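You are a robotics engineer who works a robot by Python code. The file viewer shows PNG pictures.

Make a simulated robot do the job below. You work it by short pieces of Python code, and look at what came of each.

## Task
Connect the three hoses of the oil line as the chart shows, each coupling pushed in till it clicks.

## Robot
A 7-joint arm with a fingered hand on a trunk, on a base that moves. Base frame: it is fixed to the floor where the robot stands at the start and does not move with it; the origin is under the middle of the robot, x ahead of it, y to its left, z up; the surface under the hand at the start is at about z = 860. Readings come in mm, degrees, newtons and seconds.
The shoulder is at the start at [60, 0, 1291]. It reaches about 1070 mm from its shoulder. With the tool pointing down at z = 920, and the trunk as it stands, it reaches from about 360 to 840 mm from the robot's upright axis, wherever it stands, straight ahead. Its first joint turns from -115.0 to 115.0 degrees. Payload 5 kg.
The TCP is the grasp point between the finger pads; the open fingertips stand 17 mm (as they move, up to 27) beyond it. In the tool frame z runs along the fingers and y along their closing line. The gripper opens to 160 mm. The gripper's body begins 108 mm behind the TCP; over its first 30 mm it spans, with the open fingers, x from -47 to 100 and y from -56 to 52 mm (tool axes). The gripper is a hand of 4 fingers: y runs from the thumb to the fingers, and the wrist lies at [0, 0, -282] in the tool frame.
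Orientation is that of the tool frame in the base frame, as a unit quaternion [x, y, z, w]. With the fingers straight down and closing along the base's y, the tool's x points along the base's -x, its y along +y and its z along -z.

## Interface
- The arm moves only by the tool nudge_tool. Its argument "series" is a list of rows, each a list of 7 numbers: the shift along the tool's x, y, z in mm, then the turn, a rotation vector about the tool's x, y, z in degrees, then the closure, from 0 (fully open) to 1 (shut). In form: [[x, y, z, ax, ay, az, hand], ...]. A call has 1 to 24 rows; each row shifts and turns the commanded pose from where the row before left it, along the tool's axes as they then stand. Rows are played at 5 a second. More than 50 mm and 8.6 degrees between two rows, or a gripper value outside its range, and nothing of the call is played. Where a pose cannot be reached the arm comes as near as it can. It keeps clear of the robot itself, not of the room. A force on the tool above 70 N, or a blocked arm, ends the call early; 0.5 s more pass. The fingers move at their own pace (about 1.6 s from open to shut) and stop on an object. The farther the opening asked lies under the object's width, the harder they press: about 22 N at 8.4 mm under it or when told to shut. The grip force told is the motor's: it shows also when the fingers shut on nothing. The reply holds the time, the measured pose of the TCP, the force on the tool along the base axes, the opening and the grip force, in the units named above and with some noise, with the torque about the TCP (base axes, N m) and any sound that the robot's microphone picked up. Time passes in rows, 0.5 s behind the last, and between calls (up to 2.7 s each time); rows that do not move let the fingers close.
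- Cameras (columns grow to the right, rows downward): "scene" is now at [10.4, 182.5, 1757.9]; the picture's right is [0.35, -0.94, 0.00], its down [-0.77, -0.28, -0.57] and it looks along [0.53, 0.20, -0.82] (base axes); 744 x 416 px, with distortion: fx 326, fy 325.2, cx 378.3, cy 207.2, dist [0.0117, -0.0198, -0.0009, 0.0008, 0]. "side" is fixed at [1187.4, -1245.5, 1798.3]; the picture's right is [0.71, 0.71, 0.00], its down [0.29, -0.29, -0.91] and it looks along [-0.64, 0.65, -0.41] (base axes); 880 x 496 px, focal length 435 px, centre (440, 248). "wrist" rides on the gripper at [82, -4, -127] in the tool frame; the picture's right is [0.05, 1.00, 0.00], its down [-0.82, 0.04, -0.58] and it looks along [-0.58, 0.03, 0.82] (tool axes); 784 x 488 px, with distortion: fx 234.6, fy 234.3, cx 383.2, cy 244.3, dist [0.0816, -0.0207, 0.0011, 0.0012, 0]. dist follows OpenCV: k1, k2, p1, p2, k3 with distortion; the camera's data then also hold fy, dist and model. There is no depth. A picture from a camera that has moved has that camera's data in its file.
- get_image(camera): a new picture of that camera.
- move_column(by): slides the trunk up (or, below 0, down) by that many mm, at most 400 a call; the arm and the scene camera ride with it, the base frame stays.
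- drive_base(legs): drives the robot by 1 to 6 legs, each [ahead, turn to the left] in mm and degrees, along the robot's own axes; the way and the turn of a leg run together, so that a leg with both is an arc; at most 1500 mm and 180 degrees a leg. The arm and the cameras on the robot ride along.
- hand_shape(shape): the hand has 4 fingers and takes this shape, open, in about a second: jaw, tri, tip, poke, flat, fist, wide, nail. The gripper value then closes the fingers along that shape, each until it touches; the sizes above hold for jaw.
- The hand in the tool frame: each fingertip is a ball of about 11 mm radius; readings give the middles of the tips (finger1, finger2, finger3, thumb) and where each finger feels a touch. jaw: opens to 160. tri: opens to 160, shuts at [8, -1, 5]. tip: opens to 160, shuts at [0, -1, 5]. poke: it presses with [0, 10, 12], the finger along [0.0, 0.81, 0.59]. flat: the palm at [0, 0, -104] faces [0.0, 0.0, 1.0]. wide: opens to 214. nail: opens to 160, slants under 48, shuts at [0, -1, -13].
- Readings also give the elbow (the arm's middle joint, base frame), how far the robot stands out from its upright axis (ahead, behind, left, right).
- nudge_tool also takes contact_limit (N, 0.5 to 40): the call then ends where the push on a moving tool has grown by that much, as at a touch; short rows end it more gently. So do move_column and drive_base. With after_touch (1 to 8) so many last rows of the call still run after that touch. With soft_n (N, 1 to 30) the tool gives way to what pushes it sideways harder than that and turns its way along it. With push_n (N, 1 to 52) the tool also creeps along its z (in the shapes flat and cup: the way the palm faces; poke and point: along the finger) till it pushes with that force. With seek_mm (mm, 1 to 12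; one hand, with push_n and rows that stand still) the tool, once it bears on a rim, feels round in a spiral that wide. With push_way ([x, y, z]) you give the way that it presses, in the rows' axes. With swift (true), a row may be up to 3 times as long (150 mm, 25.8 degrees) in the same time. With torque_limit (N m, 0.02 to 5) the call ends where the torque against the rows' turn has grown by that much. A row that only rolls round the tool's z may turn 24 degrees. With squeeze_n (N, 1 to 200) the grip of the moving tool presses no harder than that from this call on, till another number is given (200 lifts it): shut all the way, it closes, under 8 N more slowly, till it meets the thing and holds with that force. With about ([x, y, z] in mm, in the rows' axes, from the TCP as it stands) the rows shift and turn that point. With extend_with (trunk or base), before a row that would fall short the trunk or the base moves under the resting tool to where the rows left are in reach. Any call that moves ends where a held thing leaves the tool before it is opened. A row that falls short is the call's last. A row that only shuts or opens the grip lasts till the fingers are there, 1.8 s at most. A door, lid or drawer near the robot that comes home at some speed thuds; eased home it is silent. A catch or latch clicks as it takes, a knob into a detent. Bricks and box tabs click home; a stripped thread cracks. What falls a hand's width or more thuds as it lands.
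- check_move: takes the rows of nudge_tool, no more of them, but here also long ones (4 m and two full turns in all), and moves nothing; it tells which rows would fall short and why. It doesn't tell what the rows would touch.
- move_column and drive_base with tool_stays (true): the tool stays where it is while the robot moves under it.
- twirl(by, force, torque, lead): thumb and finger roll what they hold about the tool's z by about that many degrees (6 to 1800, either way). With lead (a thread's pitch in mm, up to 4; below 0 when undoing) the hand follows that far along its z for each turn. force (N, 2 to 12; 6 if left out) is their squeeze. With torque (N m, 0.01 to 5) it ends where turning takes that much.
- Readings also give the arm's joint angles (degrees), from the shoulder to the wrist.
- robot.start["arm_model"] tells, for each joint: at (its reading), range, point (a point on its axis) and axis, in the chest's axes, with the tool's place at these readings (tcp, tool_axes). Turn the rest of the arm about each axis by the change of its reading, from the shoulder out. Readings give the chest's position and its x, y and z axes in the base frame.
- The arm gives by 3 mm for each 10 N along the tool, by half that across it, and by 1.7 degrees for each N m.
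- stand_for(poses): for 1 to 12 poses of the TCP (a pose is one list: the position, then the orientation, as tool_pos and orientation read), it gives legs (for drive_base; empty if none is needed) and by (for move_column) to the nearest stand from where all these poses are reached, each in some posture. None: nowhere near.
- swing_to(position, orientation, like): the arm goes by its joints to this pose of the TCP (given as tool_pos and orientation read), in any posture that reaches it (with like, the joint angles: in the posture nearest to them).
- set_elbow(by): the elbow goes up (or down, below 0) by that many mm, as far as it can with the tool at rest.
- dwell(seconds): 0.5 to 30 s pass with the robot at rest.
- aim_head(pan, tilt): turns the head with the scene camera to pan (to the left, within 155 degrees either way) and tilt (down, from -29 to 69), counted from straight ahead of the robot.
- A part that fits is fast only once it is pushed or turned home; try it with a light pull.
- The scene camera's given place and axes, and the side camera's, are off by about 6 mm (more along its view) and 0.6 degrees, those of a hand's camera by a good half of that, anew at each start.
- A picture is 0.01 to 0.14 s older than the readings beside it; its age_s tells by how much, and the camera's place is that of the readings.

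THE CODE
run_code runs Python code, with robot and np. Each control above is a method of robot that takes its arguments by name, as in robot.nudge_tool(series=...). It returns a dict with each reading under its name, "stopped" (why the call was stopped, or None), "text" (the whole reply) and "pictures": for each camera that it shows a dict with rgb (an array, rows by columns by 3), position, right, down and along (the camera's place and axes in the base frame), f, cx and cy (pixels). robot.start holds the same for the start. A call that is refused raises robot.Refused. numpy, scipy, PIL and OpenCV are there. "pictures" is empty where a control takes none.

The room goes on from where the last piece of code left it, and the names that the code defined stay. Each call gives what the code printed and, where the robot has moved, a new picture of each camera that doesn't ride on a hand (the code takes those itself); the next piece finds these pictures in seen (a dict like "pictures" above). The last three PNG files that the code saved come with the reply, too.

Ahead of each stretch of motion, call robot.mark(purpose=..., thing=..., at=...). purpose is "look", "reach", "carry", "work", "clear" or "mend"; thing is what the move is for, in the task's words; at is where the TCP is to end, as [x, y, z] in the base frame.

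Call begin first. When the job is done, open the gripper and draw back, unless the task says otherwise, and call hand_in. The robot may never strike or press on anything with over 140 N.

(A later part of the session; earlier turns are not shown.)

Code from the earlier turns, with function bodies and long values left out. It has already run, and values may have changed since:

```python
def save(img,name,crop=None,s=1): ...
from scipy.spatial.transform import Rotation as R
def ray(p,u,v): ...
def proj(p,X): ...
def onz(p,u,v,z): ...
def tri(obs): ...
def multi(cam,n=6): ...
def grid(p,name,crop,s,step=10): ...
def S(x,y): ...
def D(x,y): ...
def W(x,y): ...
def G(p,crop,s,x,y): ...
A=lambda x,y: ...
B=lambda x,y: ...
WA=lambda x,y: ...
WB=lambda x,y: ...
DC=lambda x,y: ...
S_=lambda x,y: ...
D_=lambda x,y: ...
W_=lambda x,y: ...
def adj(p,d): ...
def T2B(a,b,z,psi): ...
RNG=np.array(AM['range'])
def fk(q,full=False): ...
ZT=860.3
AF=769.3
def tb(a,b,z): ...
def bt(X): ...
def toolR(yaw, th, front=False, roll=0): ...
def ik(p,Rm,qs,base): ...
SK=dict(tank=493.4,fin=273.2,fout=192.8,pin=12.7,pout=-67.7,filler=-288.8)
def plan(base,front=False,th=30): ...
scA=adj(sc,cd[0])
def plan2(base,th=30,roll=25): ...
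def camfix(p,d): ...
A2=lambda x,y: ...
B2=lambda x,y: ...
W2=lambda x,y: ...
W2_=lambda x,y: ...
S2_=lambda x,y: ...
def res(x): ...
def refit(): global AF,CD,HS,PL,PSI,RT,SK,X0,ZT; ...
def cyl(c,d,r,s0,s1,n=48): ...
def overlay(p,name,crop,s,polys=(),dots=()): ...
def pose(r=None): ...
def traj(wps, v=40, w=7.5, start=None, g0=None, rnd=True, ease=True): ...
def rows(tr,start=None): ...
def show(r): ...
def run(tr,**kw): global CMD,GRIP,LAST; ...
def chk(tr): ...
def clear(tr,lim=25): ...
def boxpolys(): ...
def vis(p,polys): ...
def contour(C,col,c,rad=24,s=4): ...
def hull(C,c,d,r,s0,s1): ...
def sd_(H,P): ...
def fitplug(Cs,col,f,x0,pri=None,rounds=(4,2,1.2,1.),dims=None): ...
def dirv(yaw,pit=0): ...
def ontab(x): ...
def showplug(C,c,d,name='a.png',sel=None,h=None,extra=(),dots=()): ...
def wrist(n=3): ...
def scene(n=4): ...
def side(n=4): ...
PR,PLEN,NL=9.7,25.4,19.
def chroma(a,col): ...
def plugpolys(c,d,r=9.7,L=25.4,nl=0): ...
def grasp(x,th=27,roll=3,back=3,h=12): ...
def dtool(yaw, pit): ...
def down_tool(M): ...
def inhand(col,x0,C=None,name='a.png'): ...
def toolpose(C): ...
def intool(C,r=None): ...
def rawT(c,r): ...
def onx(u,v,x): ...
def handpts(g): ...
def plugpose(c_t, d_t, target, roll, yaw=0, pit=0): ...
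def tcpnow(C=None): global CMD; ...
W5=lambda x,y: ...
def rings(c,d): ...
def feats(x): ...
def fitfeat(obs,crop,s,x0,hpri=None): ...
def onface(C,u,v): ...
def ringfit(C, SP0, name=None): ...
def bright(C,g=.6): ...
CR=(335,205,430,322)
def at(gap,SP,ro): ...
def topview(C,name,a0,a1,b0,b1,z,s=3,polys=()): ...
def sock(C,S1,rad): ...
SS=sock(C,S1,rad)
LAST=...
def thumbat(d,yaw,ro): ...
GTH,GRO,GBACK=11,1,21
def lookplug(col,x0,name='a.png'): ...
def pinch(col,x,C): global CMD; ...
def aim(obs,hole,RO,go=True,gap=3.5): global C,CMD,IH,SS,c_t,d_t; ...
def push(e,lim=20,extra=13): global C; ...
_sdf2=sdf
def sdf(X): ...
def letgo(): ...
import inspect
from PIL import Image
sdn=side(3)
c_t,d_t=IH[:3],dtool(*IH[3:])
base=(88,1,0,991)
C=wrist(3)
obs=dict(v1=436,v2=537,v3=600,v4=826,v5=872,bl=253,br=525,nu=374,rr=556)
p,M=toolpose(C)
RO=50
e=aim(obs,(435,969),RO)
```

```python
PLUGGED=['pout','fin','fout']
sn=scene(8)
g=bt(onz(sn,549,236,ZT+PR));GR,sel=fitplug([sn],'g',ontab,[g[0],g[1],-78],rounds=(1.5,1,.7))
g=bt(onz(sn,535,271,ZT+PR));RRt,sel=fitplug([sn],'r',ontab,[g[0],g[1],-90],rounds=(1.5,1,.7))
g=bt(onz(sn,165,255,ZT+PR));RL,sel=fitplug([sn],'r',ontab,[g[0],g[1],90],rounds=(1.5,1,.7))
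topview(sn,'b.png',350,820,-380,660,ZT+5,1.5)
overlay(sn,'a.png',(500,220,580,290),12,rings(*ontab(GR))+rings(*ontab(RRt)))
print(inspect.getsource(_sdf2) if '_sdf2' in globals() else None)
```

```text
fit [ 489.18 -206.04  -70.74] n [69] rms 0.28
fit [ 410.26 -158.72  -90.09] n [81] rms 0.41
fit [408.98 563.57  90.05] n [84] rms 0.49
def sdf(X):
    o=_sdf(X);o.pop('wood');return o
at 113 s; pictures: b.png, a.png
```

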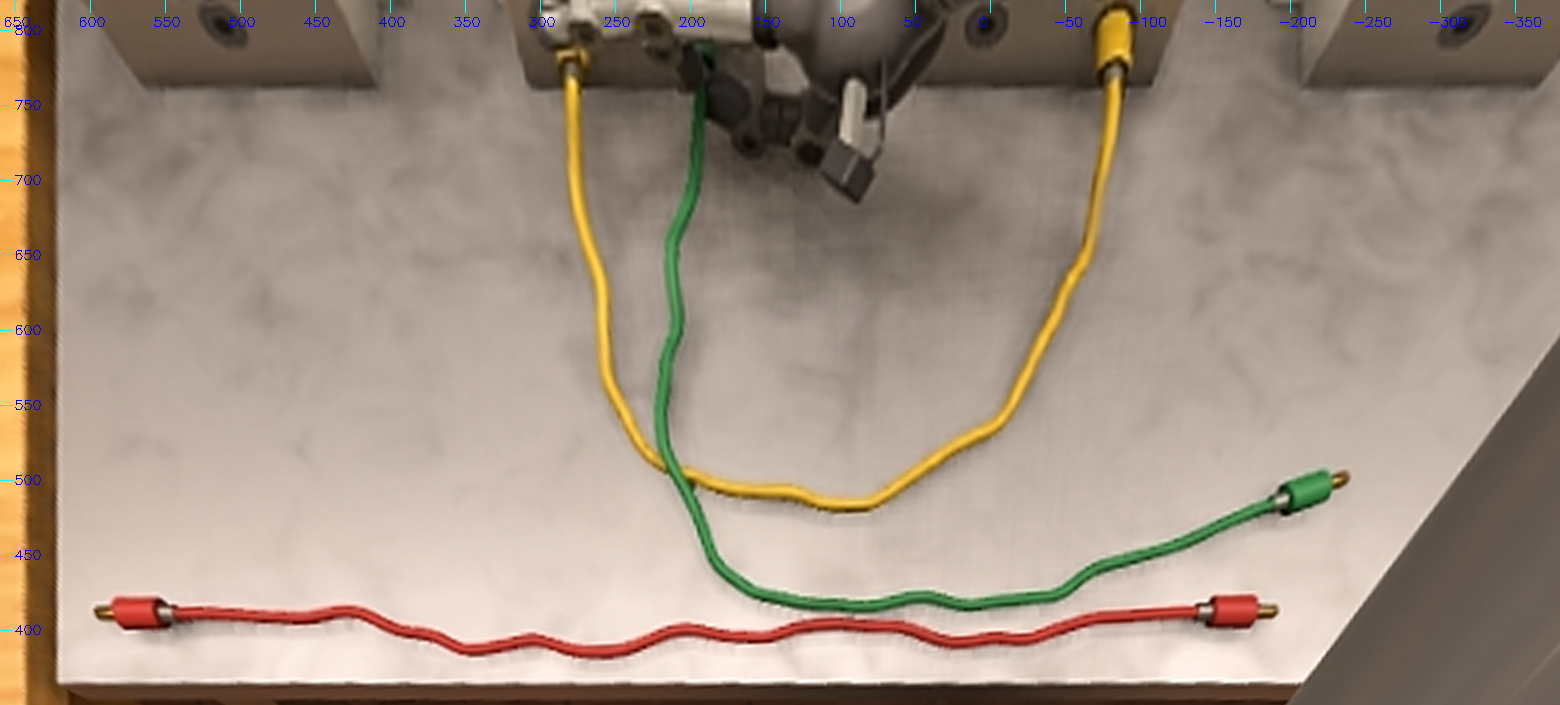

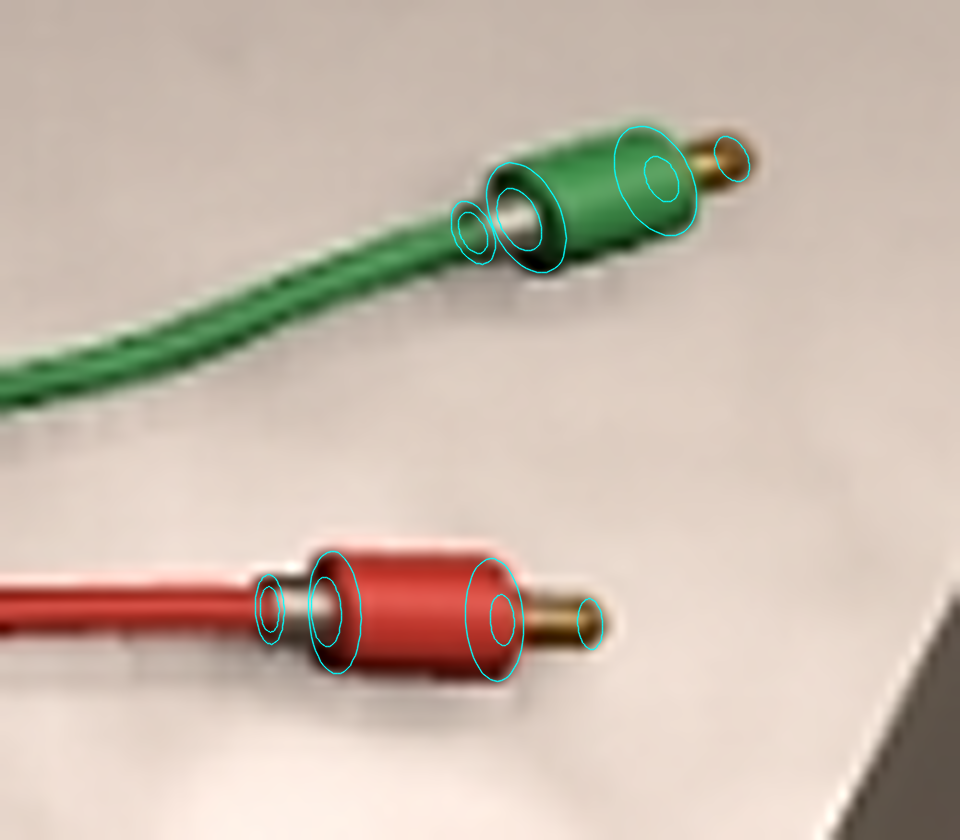

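```python
CMD=toolpose(C);t1=letgo()
gp,gM=grasp(GR,GTH,GRO,GBACK,12.3)
t2=traj([(tb(685,145,ZT+88),toolR(-6,GTH,roll=40),.86),(tb(570,-55,ZT+115),toolR(-48,GTH,roll=12),.8),(gp+tb(4,12,55),toolR(GR[2],GTH,roll=2),.8),(gp+[0,0,18],gM,.8)],v=36,w=7.5,start=t1[-1][:2],g0=.9)
print(len(t1),len(t2));clear(t1,30);clear(t2,30);chk(t1+t2)
q=np.array(LAST['joint angles'])
def walk(tr,q,st=2):
    for p,M,*g in tr[::-1][::st][::-1]:
        q,e=ik(p,M,q,base);print(q.round(0),round(e,1),'wrist',bt(p-282*M[:,2]).round(0))
    return q
q=walk(t1+t2,q)
SP=np.array([AF+1,SK['filler'],ZT+HS])
t3=traj([plugpose(c_t,d_t,tb(520,-220,ZT+70),12,-58),plugpose(c_t,d_t,tb(630,-275,ZT+75),38,-18),plugpose(c_t,d_t,tb(696,SP[1],SP[2]+2),RO,0),at(-17,SP,RO)],v=24,w=6.5,start=(gp,gM),g0=1)
print('filler');q=walk(t3,q);clear(t3[4:],40)
Image.fromarray(np.clip(sdn['rgb'],0,255).astype(np.uint8)).crop((440,280,760,496)).resize((1280,864),Image.LANCZOS).save('d.png')
Image.fromarray(np.clip(scA['rgb'],0,255).astype(np.uint8)).resize((1488,832),Image.LANCZOS).save('s.png')
```

```text
5 15
{'table': (3.7, 0, [0.0, -44.0, -25.0]), 'filterbox': (4.3, 0, [-30.0, 94.0, 6.0]), 'pumpbox': (23.2, 0, [-22.0, -30.0, -128.0]), 'plug fout': (2.0, 0, [0.0, -22.0, -15.0])}
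{'table': (18.1, 14, [30.0, 125.0, -15.0])}
20 rows: every row is in reach
fingertips at the last pose, as now bent (base frame): [[577.0, 51.0, 869.0], [524.0, -22.0, 888.0], [612.0, 4.0, 882.0], [504.0, -37.0, 890.0]]
[   2.   31.   29.  106.   44.   49. -138.] 0.0 wrist [ 667.  -17. 1074.]
[  -4.   26.   19.  108.   47.   55. -142.] 0.0 wrist [ 656.  -30. 1087.]
[  -9.   21.   12.  110.   45.   57. -139.] 0.0 wrist [ 638.  -34. 1114.]
[ -15.   10.    5.  115.   33.   53. -118.] 0.0 wrist [ 590.  -33. 1174.]
[-16.   1.   3. 120.  19.  50. -97.] 0.0 wrist [ 545.  -42. 1205.]
[-14.  -5.   3. 123.   2.  51. -75.] 0.0 wrist [ 512.  -48. 1230.]
[-12.  -9.   4. 125. -14.  56. -58.] 0.0 wrist [ 490.  -54. 1242.]
[ -9. -10.   2. 129. -20.  57. -50.] 0.0 wrist [ 475.  -86. 1222.]
[ -5.  -8.   0. 132. -25.  56. -43.] 0.0 wrist [ 465. -119. 1194.]
[ -3.  -4.  -1. 135. -26.  50. -40.] 0.0 wrist [ 462. -139. 1154.]
filler
[ -2.  -4.  -1. 136. -23.  46. -43.] 0.0 wrist [ 457. -145. 1149.]
[ -1.  -9.  -6. 135. -12.  44. -65.] 0.0 wrist [ 433. -171. 1182.]
[  3.  -6. -10. 131.   6.  46. -96.] 0.0 wrist [ 432. -224. 1189.]
[  12.    1.   -9.  125.   19.   56. -126.] 0.0 wrist [ 446. -287. 1179.]
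[  20.   10.   -5.  116.   23.   68. -147.] 0.0 wrist [ 469. -351. 1164.]
[  26.   21.   -1.  105.   21.   82. -162.] 0.0 wrist [ 506. -412. 1140.]
[  28.   35.    2.   89.   14.   97. -171.] 0.0 wrist [ 572. -468. 1099.]
[  30.   46.    8.   74.    7.  106. -172.] 0.0 wrist [ 633. -495. 1073.]
[  26.   50.    6.   66.    7.  108. -171.] 0.0 wrist [ 669. -495. 1071.]
{'table': (4.7, 12, [0.0, -44.0, -25.0]), 'fillerbox': (5.9, 12, [-30.0, 94.0, 6.0])}
at 113 s; pictures: scene, side, d.png, s.png
```

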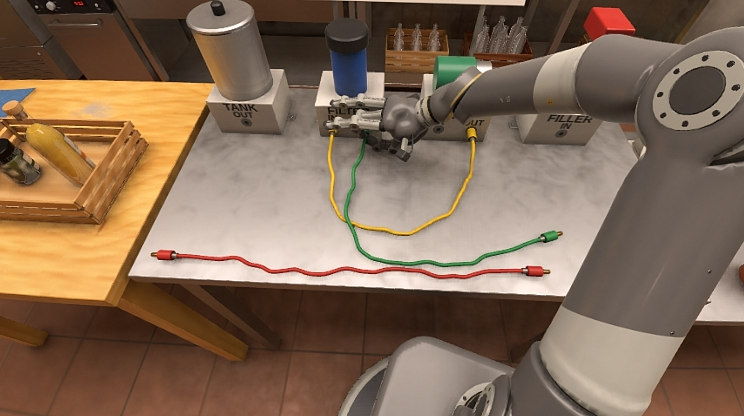

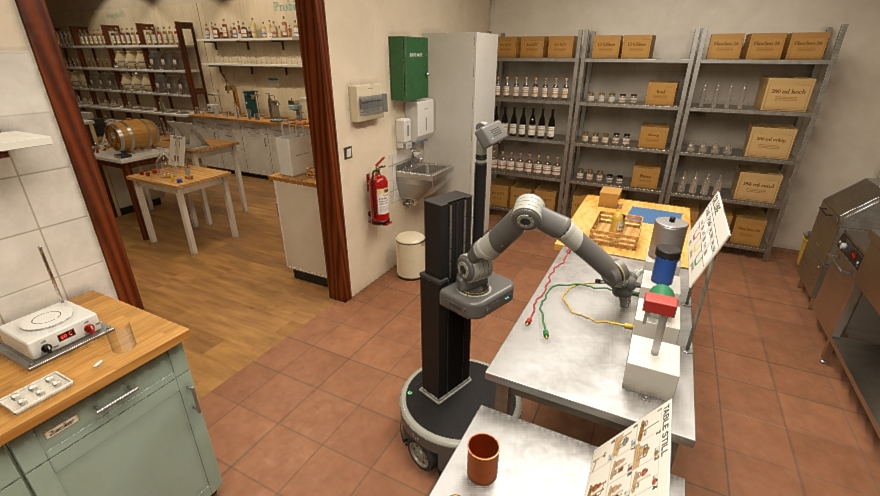

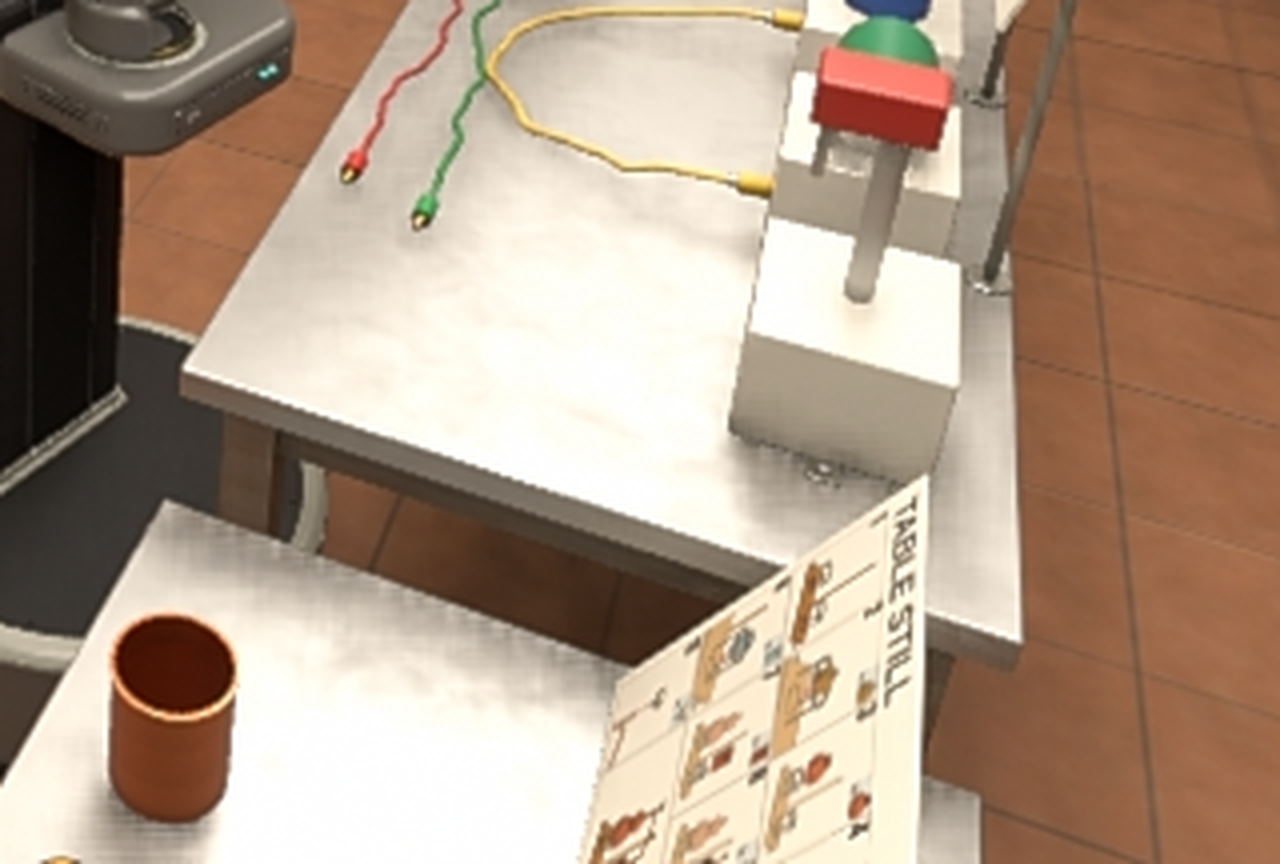

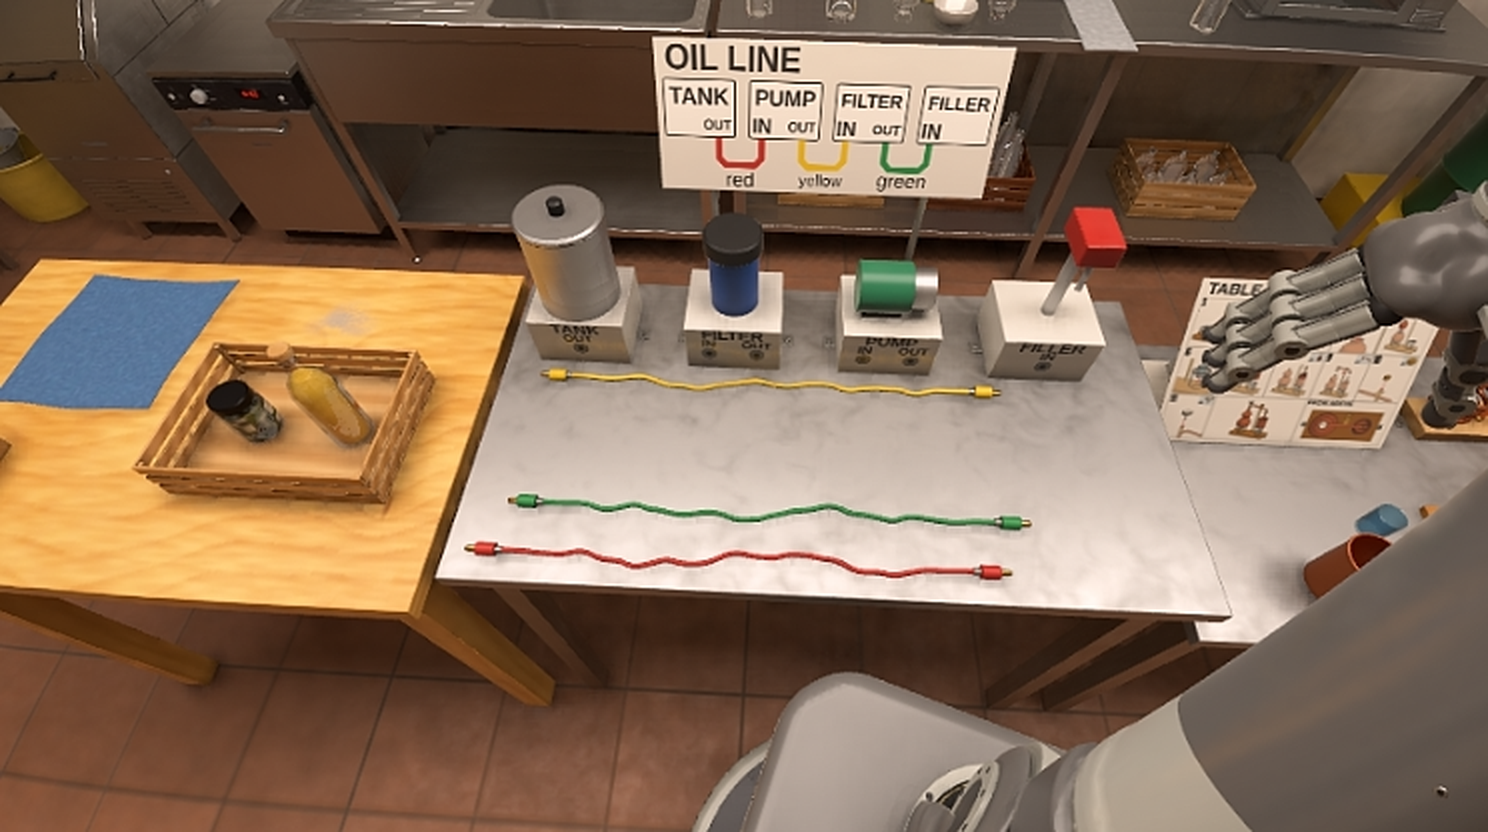

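```python
print(RNG)
A_=camfix(scA,CD[0]);D2=side(2)
for (u1,v1),(u2,v2) in (((602.5,139),(671.3,399.3)),((586,221),(594.3,450.5))):
    try:
        X=tri([(A_,u1,v1),(D2,u2,v2)]);print(X if not isinstance(X,tuple) else (bt(X[0]),X[1:]))
        if not isinstance(X,tuple): print(bt(X))
    except Exception as ex: print(ex)
```

```text
[[-112.  112.]
 [ -18.  155.]
 [-147.  147.]
 [   2.  147.]
 [-164.  164.]
 [-164.  164.]
 [-172.  172.]]
(array([ 876.99, -544.91, 1005.49]), ([array([-0.2, -0.7]), array([-0.9,  0.4])],))
(array([ 718.97, -567.92,  767.55]), ([array([-1.5, -3.2]), array([-4.5,  0.7])],))
at 113 s; pictures: none, as the robot has not moved
```

```python
robot.mark(purpose='clear',thing='green hose coupling in FILTER OUT',at=t1[-1][0].tolist())
r=run(t1)
if not r['stopped']:
    robot.mark(purpose='reach',thing='green hose, free coupling',at=gp.tolist())
    r=run(t2)
C,x=lookplug('g',GR)
```

```text
t 116.0 stop: None | tcp(tab) [713.95 179.62 914.3 ] F(tab) [-1.14 -0.26  0.2 ] w 16.7 grip 0.1 q [14.5, 30.5, 42.3, 108.8, 37.2, 45.2, -132.8] 
  tips [[30.1, 122.5, -12.1], [-0.1, 19.4, -11.7], [-30.0, 121.8, -11.2], [0.0, -20.7, -14.3]] err [-1.52  0.08 -0.45] [ 0.21 -0.41  0.02]
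  > joints allow a turn about the tool's z of: [330.0, -110.0]
t 119.5 stop: None | tcp(tab) [ 484.04 -187.22  879.  ] F(tab) [-0.1   0.35  0.1 ] w 30.9 grip 0.1 q [27.4, -5.5, 28.2, 135.3, -21.0, 49.1, -43.4] 
  tips [[30.1, 122.5, -12.1], [-0.1, 25.7, -11.2], [-30.0, 121.8, -11.2], [0.5, -28.5, -14.4]] err [-0.39  0.92  1.6 ] [ 0.23 -0.28 -0.09]
  > joints allow a turn about the tool's z of: [230.0, -130.0]
fit [ 488.89 -205.7   -69.57] n [185] rms 0.62
tips [array([ 586.66, -116.45,  888.83]), array([ 505.09, -176.62,  891.53]), array([ 605.33, -172.57,  899.54]), array([ 453.49, -193.43,  893.29])]
plug in tool [-17.68   0.3   13.78] [-0.98  0.02  0.19] pose-cmd [-2.66  1.15  2.53]
at 119 s; pictures: scene, side, a.png
```

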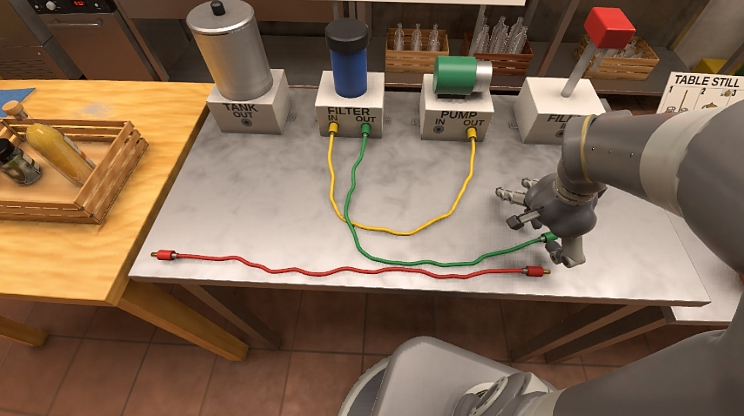

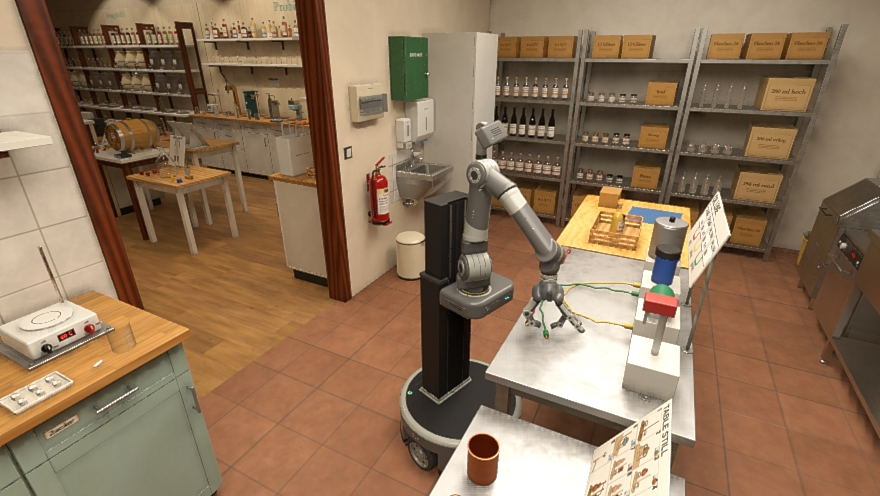

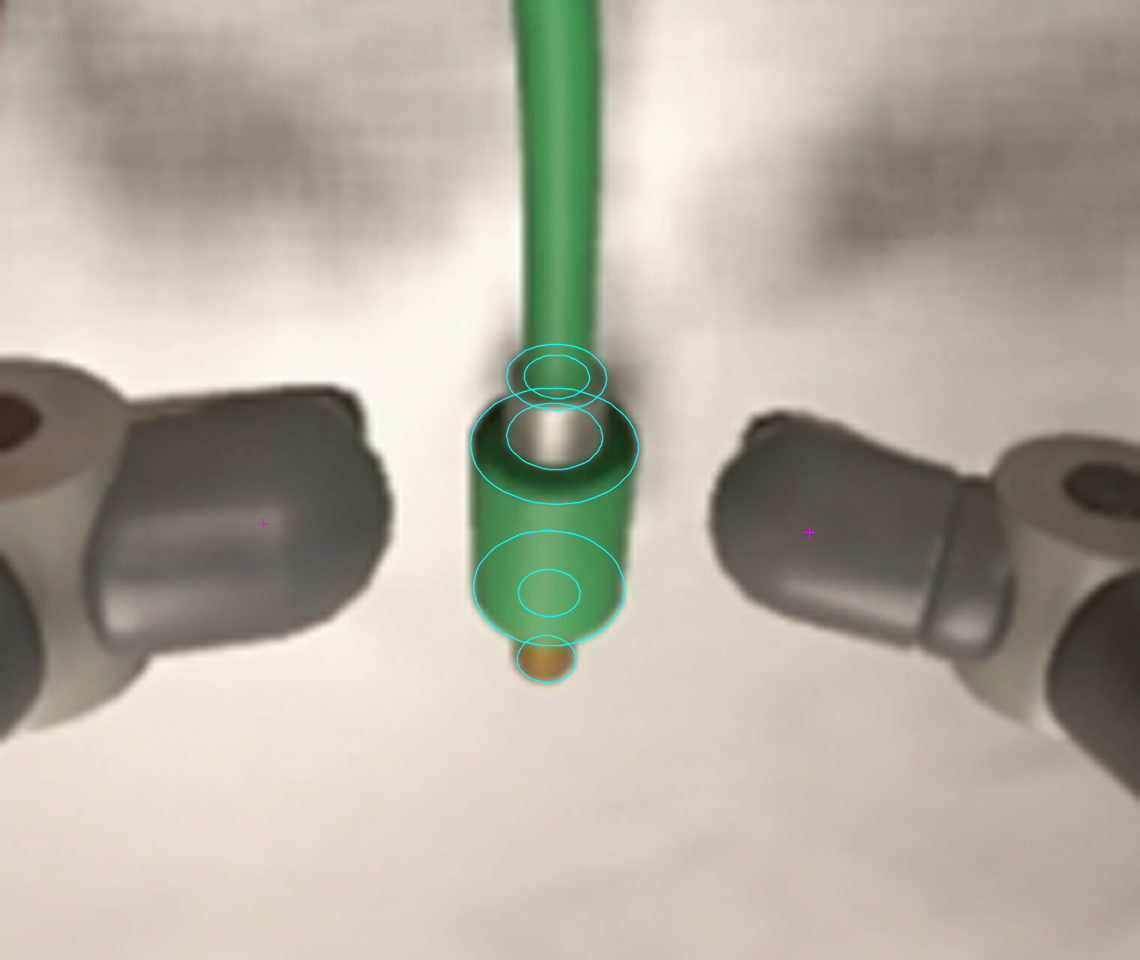

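```python
GBACK=20.6
robot.mark(purpose='reach',thing='green hose, free coupling',at=grasp(x,GTH,GRO,GBACK,12.3)[0].tolist())
C,x,ok=pinch('g',x,C)
print(ok,LAST['text'])
```

```text
t 121.2 stop: stopped in row 6: the force on the tool changed by as much as was asked; the commanded pose now lies on the row's line, as far along as the tool got | tcp(tab) [ 486.33 -188.59  859.6 ] F(tab) [-0.16  0.16  1.3 ] w 31.5 grip 0.1 q [27.3, -2.9, 28.5, 136.3, -22.4, 45.4, -40.6] 
  tips [[30.4, 125.5, -15.8], [-0.1, 25.7, -11.2], [-30.0, 121.8, -11.2], [0.5, -28.5, -14.4]] err [ 2.41 -0.32  3.2 ] [ 0.23 -0.37 -0.38]
  > touch: [-, -, -, [7.7, -19.0, -2.3]]
  > joints allow a turn about the tool's z of: [210.0, -130.0]
  > stopped in row 6: the force on the tool changed by as much as was asked; the commanded pose now lies on the row's line, as far along as the tool got
fit [ 488.95 -206.08  -69.21] n [195] rms 0.75
tips [array([ 590.64, -114.48,  873.48]), array([ 507.61, -177.86,  872.58]), array([ 607.78, -172.26,  880.58]), array([ 456.28, -195.47,  874.35])]
plug in tool [-19.34  -1.62  -5.25] [-0.98  0.01  0.19] pose-cmd [-1.88 -0.    1.38]
t 124.1 stop: None | tcp(tab) [ 487.95 -189.43  859.3 ] F(tab) [0.99 2.73 5.6 ] w 2.9 grip 6.0 q [27.4, -3.1, 28.1, 136.4, -21.0, 44.6, -41.9] 
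  tips [[30.4, 117.4, -8.4], [-0.4, 9.9, -11.2], [-30.2, 104.0, -0.5], [-0.2, -17.3, -14.8]] err [ 1.62 -0.84 -0.3 ] [ 0.51 -0.49  0.22]
  > mean force: [1.17, 0.98, 4.49]
  > touch: [[32.4, 118.0, -0.6], [-7.7, 5.6, -10.4], [-28.5, 104.3, 9.9], [-7.7, -9.5, -7.8]]
  > joints allow a turn about the tool's z of: [210.0, -130.0]
True t: 124.1
tool_pos: [522.6, -29.5, 859.3]
orientation: [0.436, 0.895, -0.025, 0.094]
contact_force: [0.1, 2.9, 5.6]
mean force: [1.17, 0.98, 4.49]
wrist_torque: [0.53, -0.43, 0.16]
width: 2.9
grip_force: 6.0
shape: nail
fingertips: [[30.4, 117.4, -8.4], [-0.4, 9.9, -11.2], [-30.2, 104.0, -0.5], [-0.2, -17.3, -14.8]]
touch: [[32.4, 118.0, -0.6], [-7.7, 5.6, -10.4], [-28.5, 104.3, 9.9], [-7.7, -9.5, -7.8]]
joint angles: [27.4, -3.1, 28.1, 136.4, -21.0, 44.6, -41.9]
elbow: [167.6, 10.1, 1377.1]
joints allow a turn about the tool's z of: [210.0, -130.0]
trunk travel left (down, up): [-600.0, 390.0]
robot x, y, heading: [91.6, -0.2, 0.1]
stands out: [552.0, 302.0, 345.0, 345.0]
chest position: [87.7, 1.0, 990.8]
chest axes: [[1.0, -0.0015, 0.0002], [0.0015, 1.0, -0.0002], [-0.0002, 0.0002, 1.0]]
head pan, tilt: [20.2, 55.5]
at 124 s; pictures: scene, side, b.png, a.png
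```

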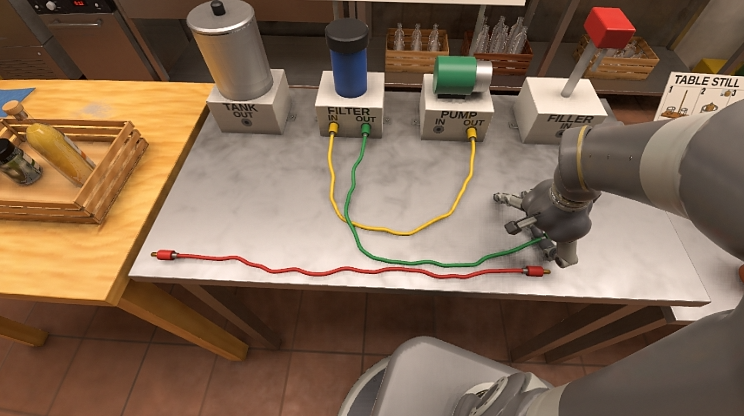

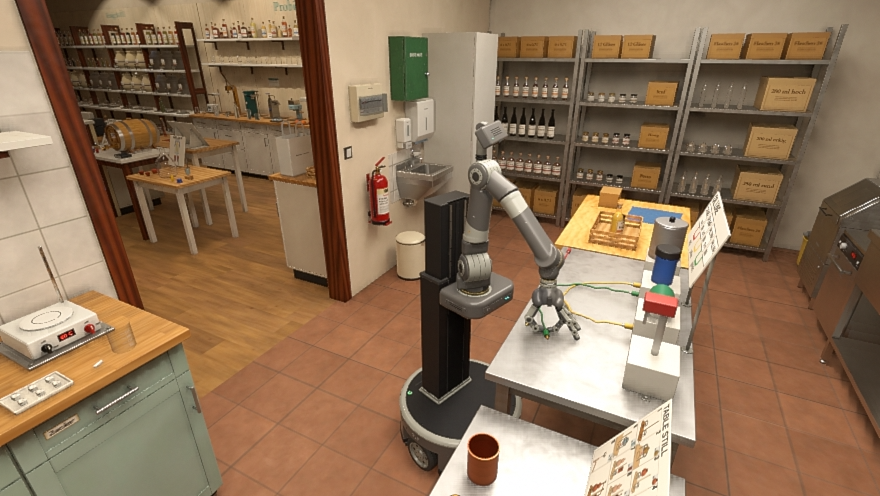

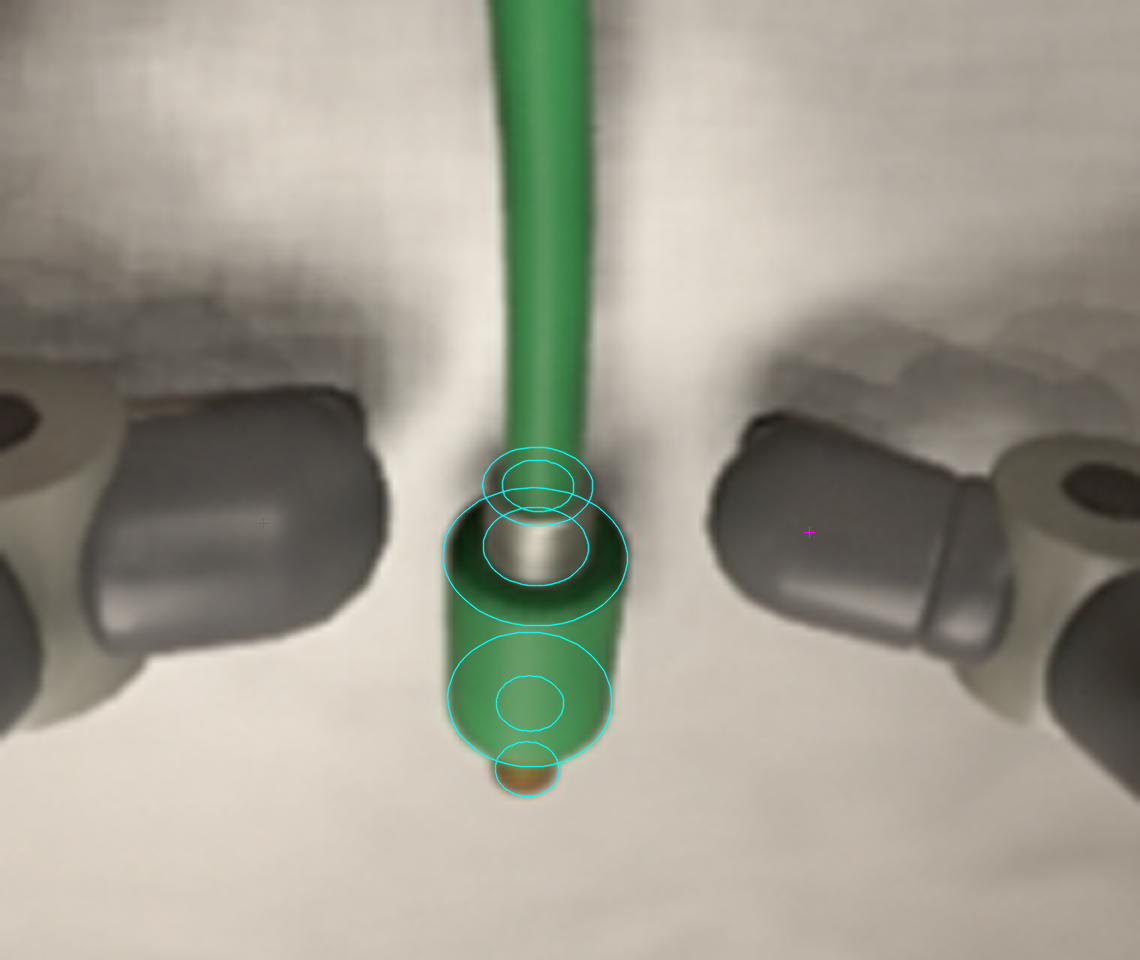

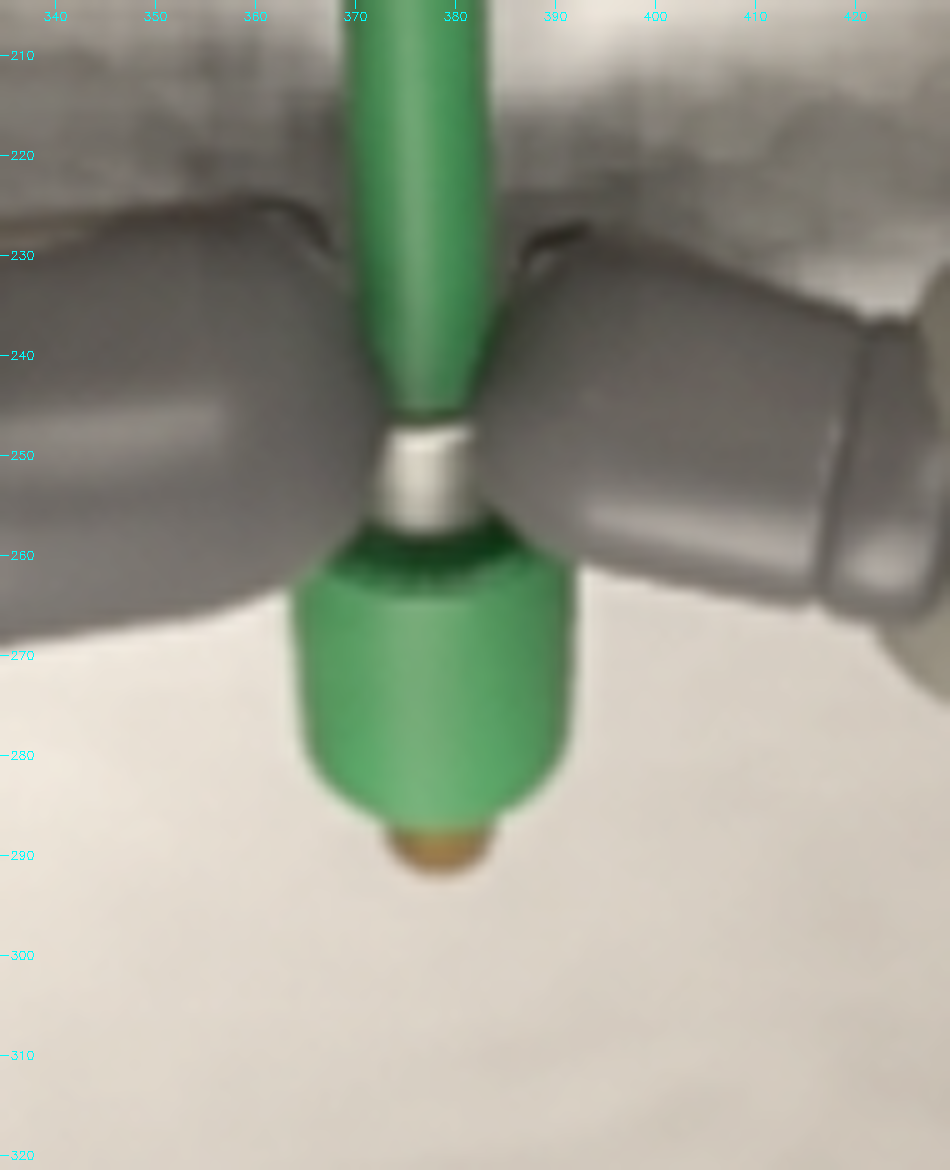

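```python
IH=np.array([-21.5,-1.8,-4.2,2,10.5]);c_t,d_t=IH[:3],dtool(*IH[3:])
p0,M0=CMD[0]-[0,0,2.5],CMD[1]
yaw=x[2];RO=51;SP=np.array([AF+1,SK['filler'],ZT+HS])
t1=traj([(p0+tb(0,3,26),R.from_rotvec(dirv(yaw)*np.radians(5)).as_matrix()@M0)],v=9,start=(p0,M0))
t2=traj([plugpose(c_t,d_t,tb(520,-210,ZT+105),14,-58),plugpose(c_t,d_t,tb(610,-245,ZT+125),33,-30),plugpose(c_t,d_t,tb(672,-283,ZT+75),48,-7),plugpose(c_t,d_t,tb(696,SP[1],SP[2]+2),RO,0),at(16,SP,RO)],v=24,w=6.5,start=t1[-1][:2])
print(len(t1),len(t2));clear(t2,60);clear([at(-17,SP,RO)+(1,)],60)
chk(t1+t2+[at(-30,SP,RO)+(1,)])
q=walk(t1+t2+[at(-30,SP,RO)],np.array(LAST['joint angles']))
```

```text
4 17
{'table': (3.1, 16, [0.0, -44.0, -25.0]), 'fillerbox': (23.8, 16, [-30.0, 94.0, 6.0])}
{'table': (3.1, 0, [0.0, -44.0, -25.0]), 'fillerbox': (0.8, 0, [-30.0, 94.0, 6.0])}
22 rows: every row is in reach
fingertips at the last pose, as now bent (base frame): [[749.0, 23.0, 986.0], [795.0, -40.0, 906.0], [810.0, 31.0, 973.0], [799.0, -60.0, 887.0]]
[ 19.  -5.  18. 137. -18.  44. -45.] 0.0 wrist [ 448. -145. 1146.]
[ 13.  -8.  11. 138. -15.  44. -48.] 0.0 wrist [ 437. -148. 1158.]
[ 10. -10.   5. 135. -11.  48. -60.] 0.0 wrist [ 434. -162. 1189.]
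[  8. -12.   0. 131.  -5.  53. -74.] 0.0 wrist [ 432. -185. 1224.]
[  10.   -7.   -4.  125.    8.   57. -100.] 0.0 wrist [ 441. -239. 1226.]
[  16.    1.   -5.  119.   17.   66. -123.] 0.0 wrist [ 460. -297. 1220.]
[  22.   11.   -2.  110.   20.   77. -142.] 0.0 wrist [ 490. -358. 1198.]
[  26.   24.    1.   98.   16.   90. -156.] 0.0 wrist [ 535. -423. 1156.]
[  28.   37.    3.   84.   10.  103. -167.] 0.0 wrist [ 587. -476. 1108.]
[  27.   46.    4.   73.    5.  110. -171.] 0.0 wrist [ 636. -497. 1074.]
[  23.   54.    3.   58.    5.  115. -167.] 0.0 wrist [ 695. -497. 1071.]
at 124 s; pictures: scene, side
```

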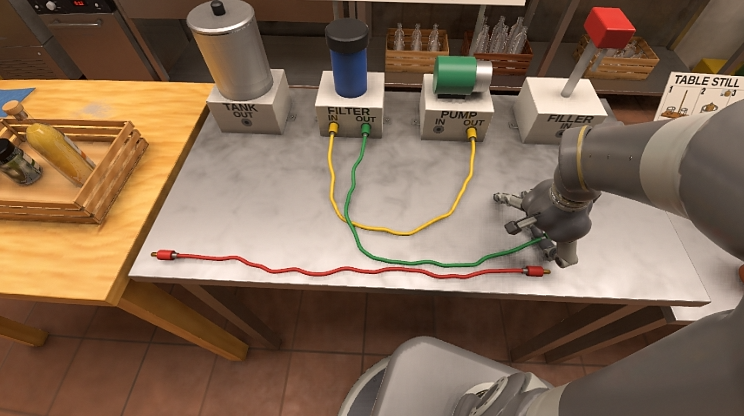

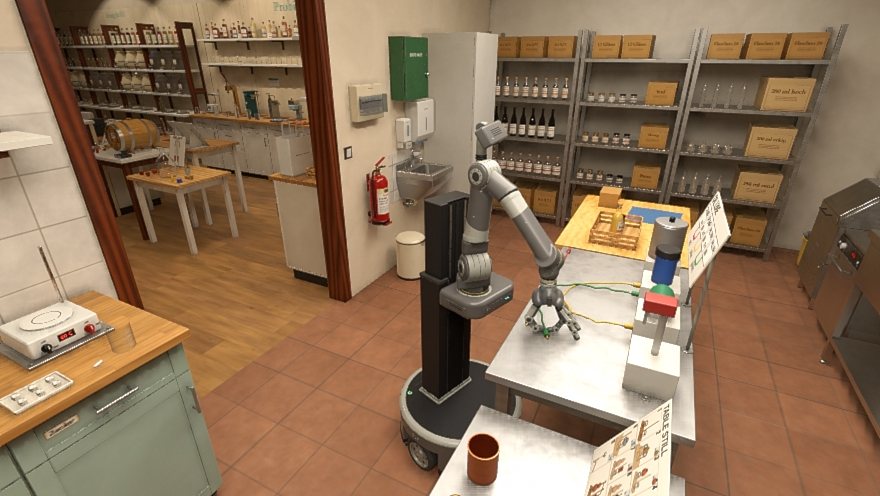

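```python
CMD=(p0,M0)
robot.mark(purpose='carry',thing='green hose coupling to FILLER IN',at=t2[-1][0].tolist())
r=run(t1)
held=r['grip_force']>1.5 and r['width']>1.2
print(held)
if held:
    r=run(t2,squeeze_n=14)
C=wrist(3);grid(bright(C,.6),'a.png',CR,10,10)
Image.fromarray(np.clip(C['rgb'],0,255).astype(np.uint8)).save('w.png')
```

```text
t 125.4 stop: None | tcp(tab) [ 485.23 -185.5   885.5 ] F(tab) [ 0.37  1.46 -0.6 ] w 2.7 grip 2.8 q [26.9, -8.4, 25.0, 137.2, -13.7, 45.4, -50.1] 
  tips [[29.2, 107.8, -3.0], [-0.4, 9.9, -11.2], [-30.2, 108.2, -1.5], [-0.2, -17.3, -14.8]] err [-2.72  0.93  2.7 ] [-0.91  1.14  0.14]
  > touch: [-, [-7.8, 6.3, -10.8], -, [-9.0, -9.9, -9.9]]
  > joints allow a turn about the tool's z of: [240.0, -130.0]
True
t 129.3 stop: None | tcp(tab) [ 698.84 -280.5   893.8 ] F(tab) [ 0.57  0.45 -0.4 ] w 0.4 grip 6.2 q [31.0, 48.5, 13.4, 70.3, 0.7, 106.6, -163.8] 
  tips [[29.4, 94.6, 3.1], [-0.2, 8.9, -10.4], [-29.9, 94.7, 5.5], [0.9, -16.0, -13.3]] err [-1.64  2.25 -1.56] [-0.81  0.86  0.  ]
  > touch: [-, [-8.1, 7.3, -9.1], -, [-7.9, -9.0, -6.6]]
  > joints allow a turn about the tool's z of: [360.0, -40.0]
at 129 s; pictures: scene, side, a.png, w.png
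```

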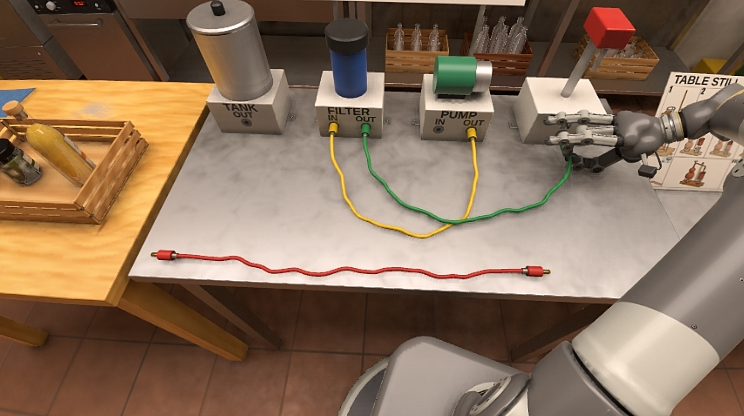

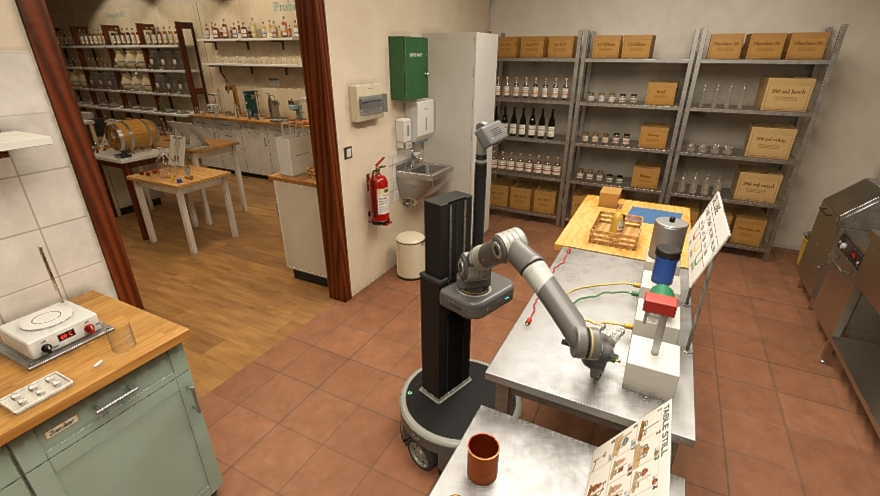

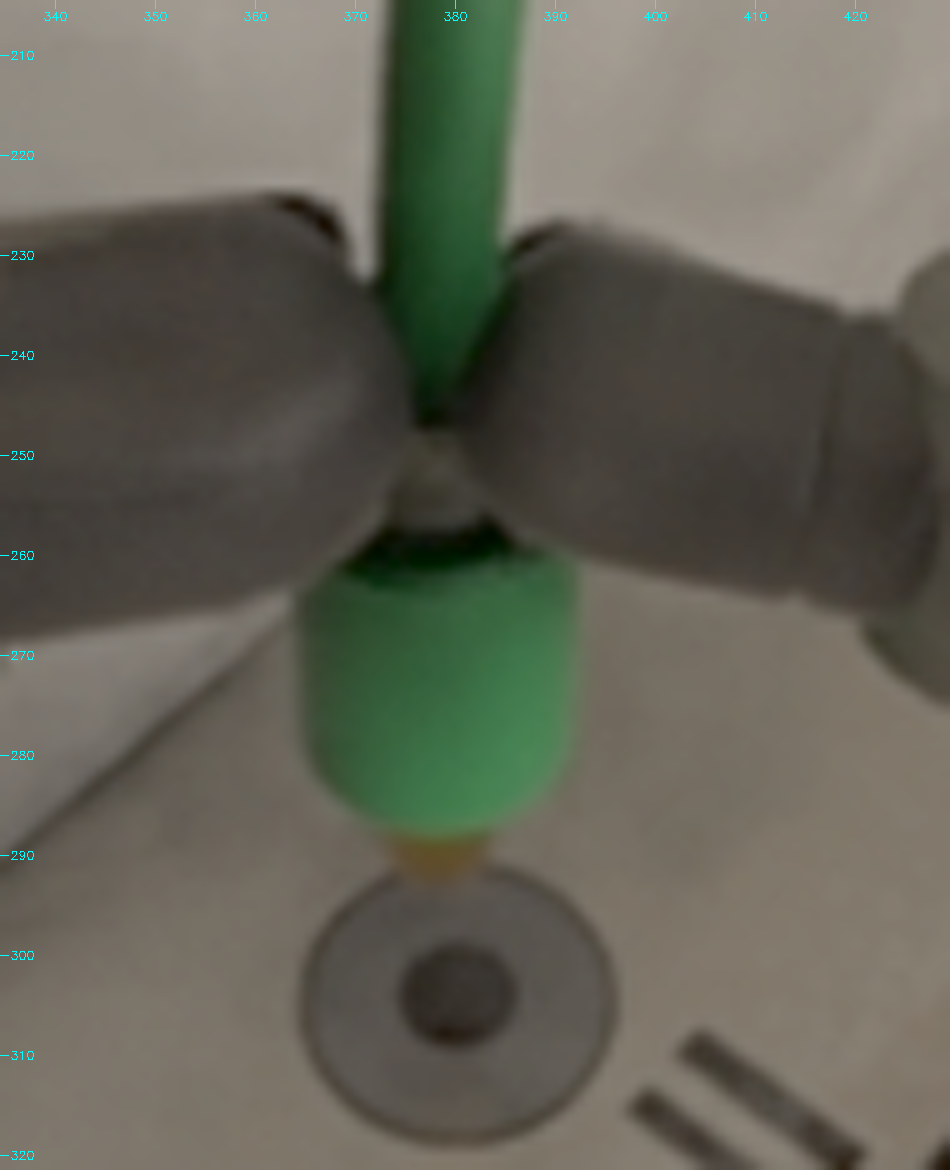

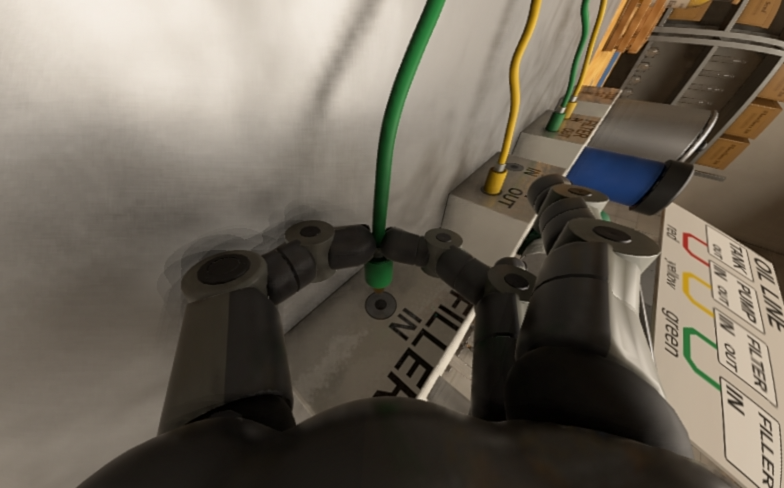

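```python
obs=dict(v1=430,v2=532,v3=588,v4=838,v5=886,bl=300,br=574,nu=439,rr=584)
aim(obs,(459,995),RO,go=False)
p,M=toolpose(C)
overlay(bright(C,.6),'a.png',CR,10,rings(p+M@c_t,M@d_t))
for ro in (49,51,53): print(ro);clear([at(-17,SS,ro)+(1,)],15)
print(bt(p),bt(pose(LAST)[0]))
```

```text
in hand [-22.8   -1.59  -2.64   2.36  10.88] ahead of pinch 24.5, below 4.7 nipple [-49.3   -0.48   2.46] res [-1.6  2.2 -0.3 -0.2 -0.1  0.9 -0.7 -0.1 -0.  -0.2]
ring [-288.92  898.49   13.11] inliers 55
socket [ 764.23 -290.04  899.49] nipple [ 747.54 -287.7   895.65] [ 1.    0.01 -0.01]
{'table': (4.9, 0, [0.0, -44.0, -25.0]), 'fillerbox': (3.0, 0, [-30.0, 94.0, 6.0])}
49
{'table': (6.3, 0, [0.0, -44.0, -25.0]), 'fillerbox': (0.8, 0, [-30.0, 94.0, 6.0])}
51
{'table': (4.9, 0, [0.0, -44.0, -25.0]), 'fillerbox': (3.0, 0, [-30.0, 94.0, 6.0])}
53
{'table': (3.5, 0, [0.0, -44.0, -25.0]), 'fillerbox': (5.2, 0, [-30.0, 94.0, 6.0])}
[ 698.64 -281.22  893.91] [ 698.84 -280.5   893.8 ]
at 129 s; pictures: a.png
```

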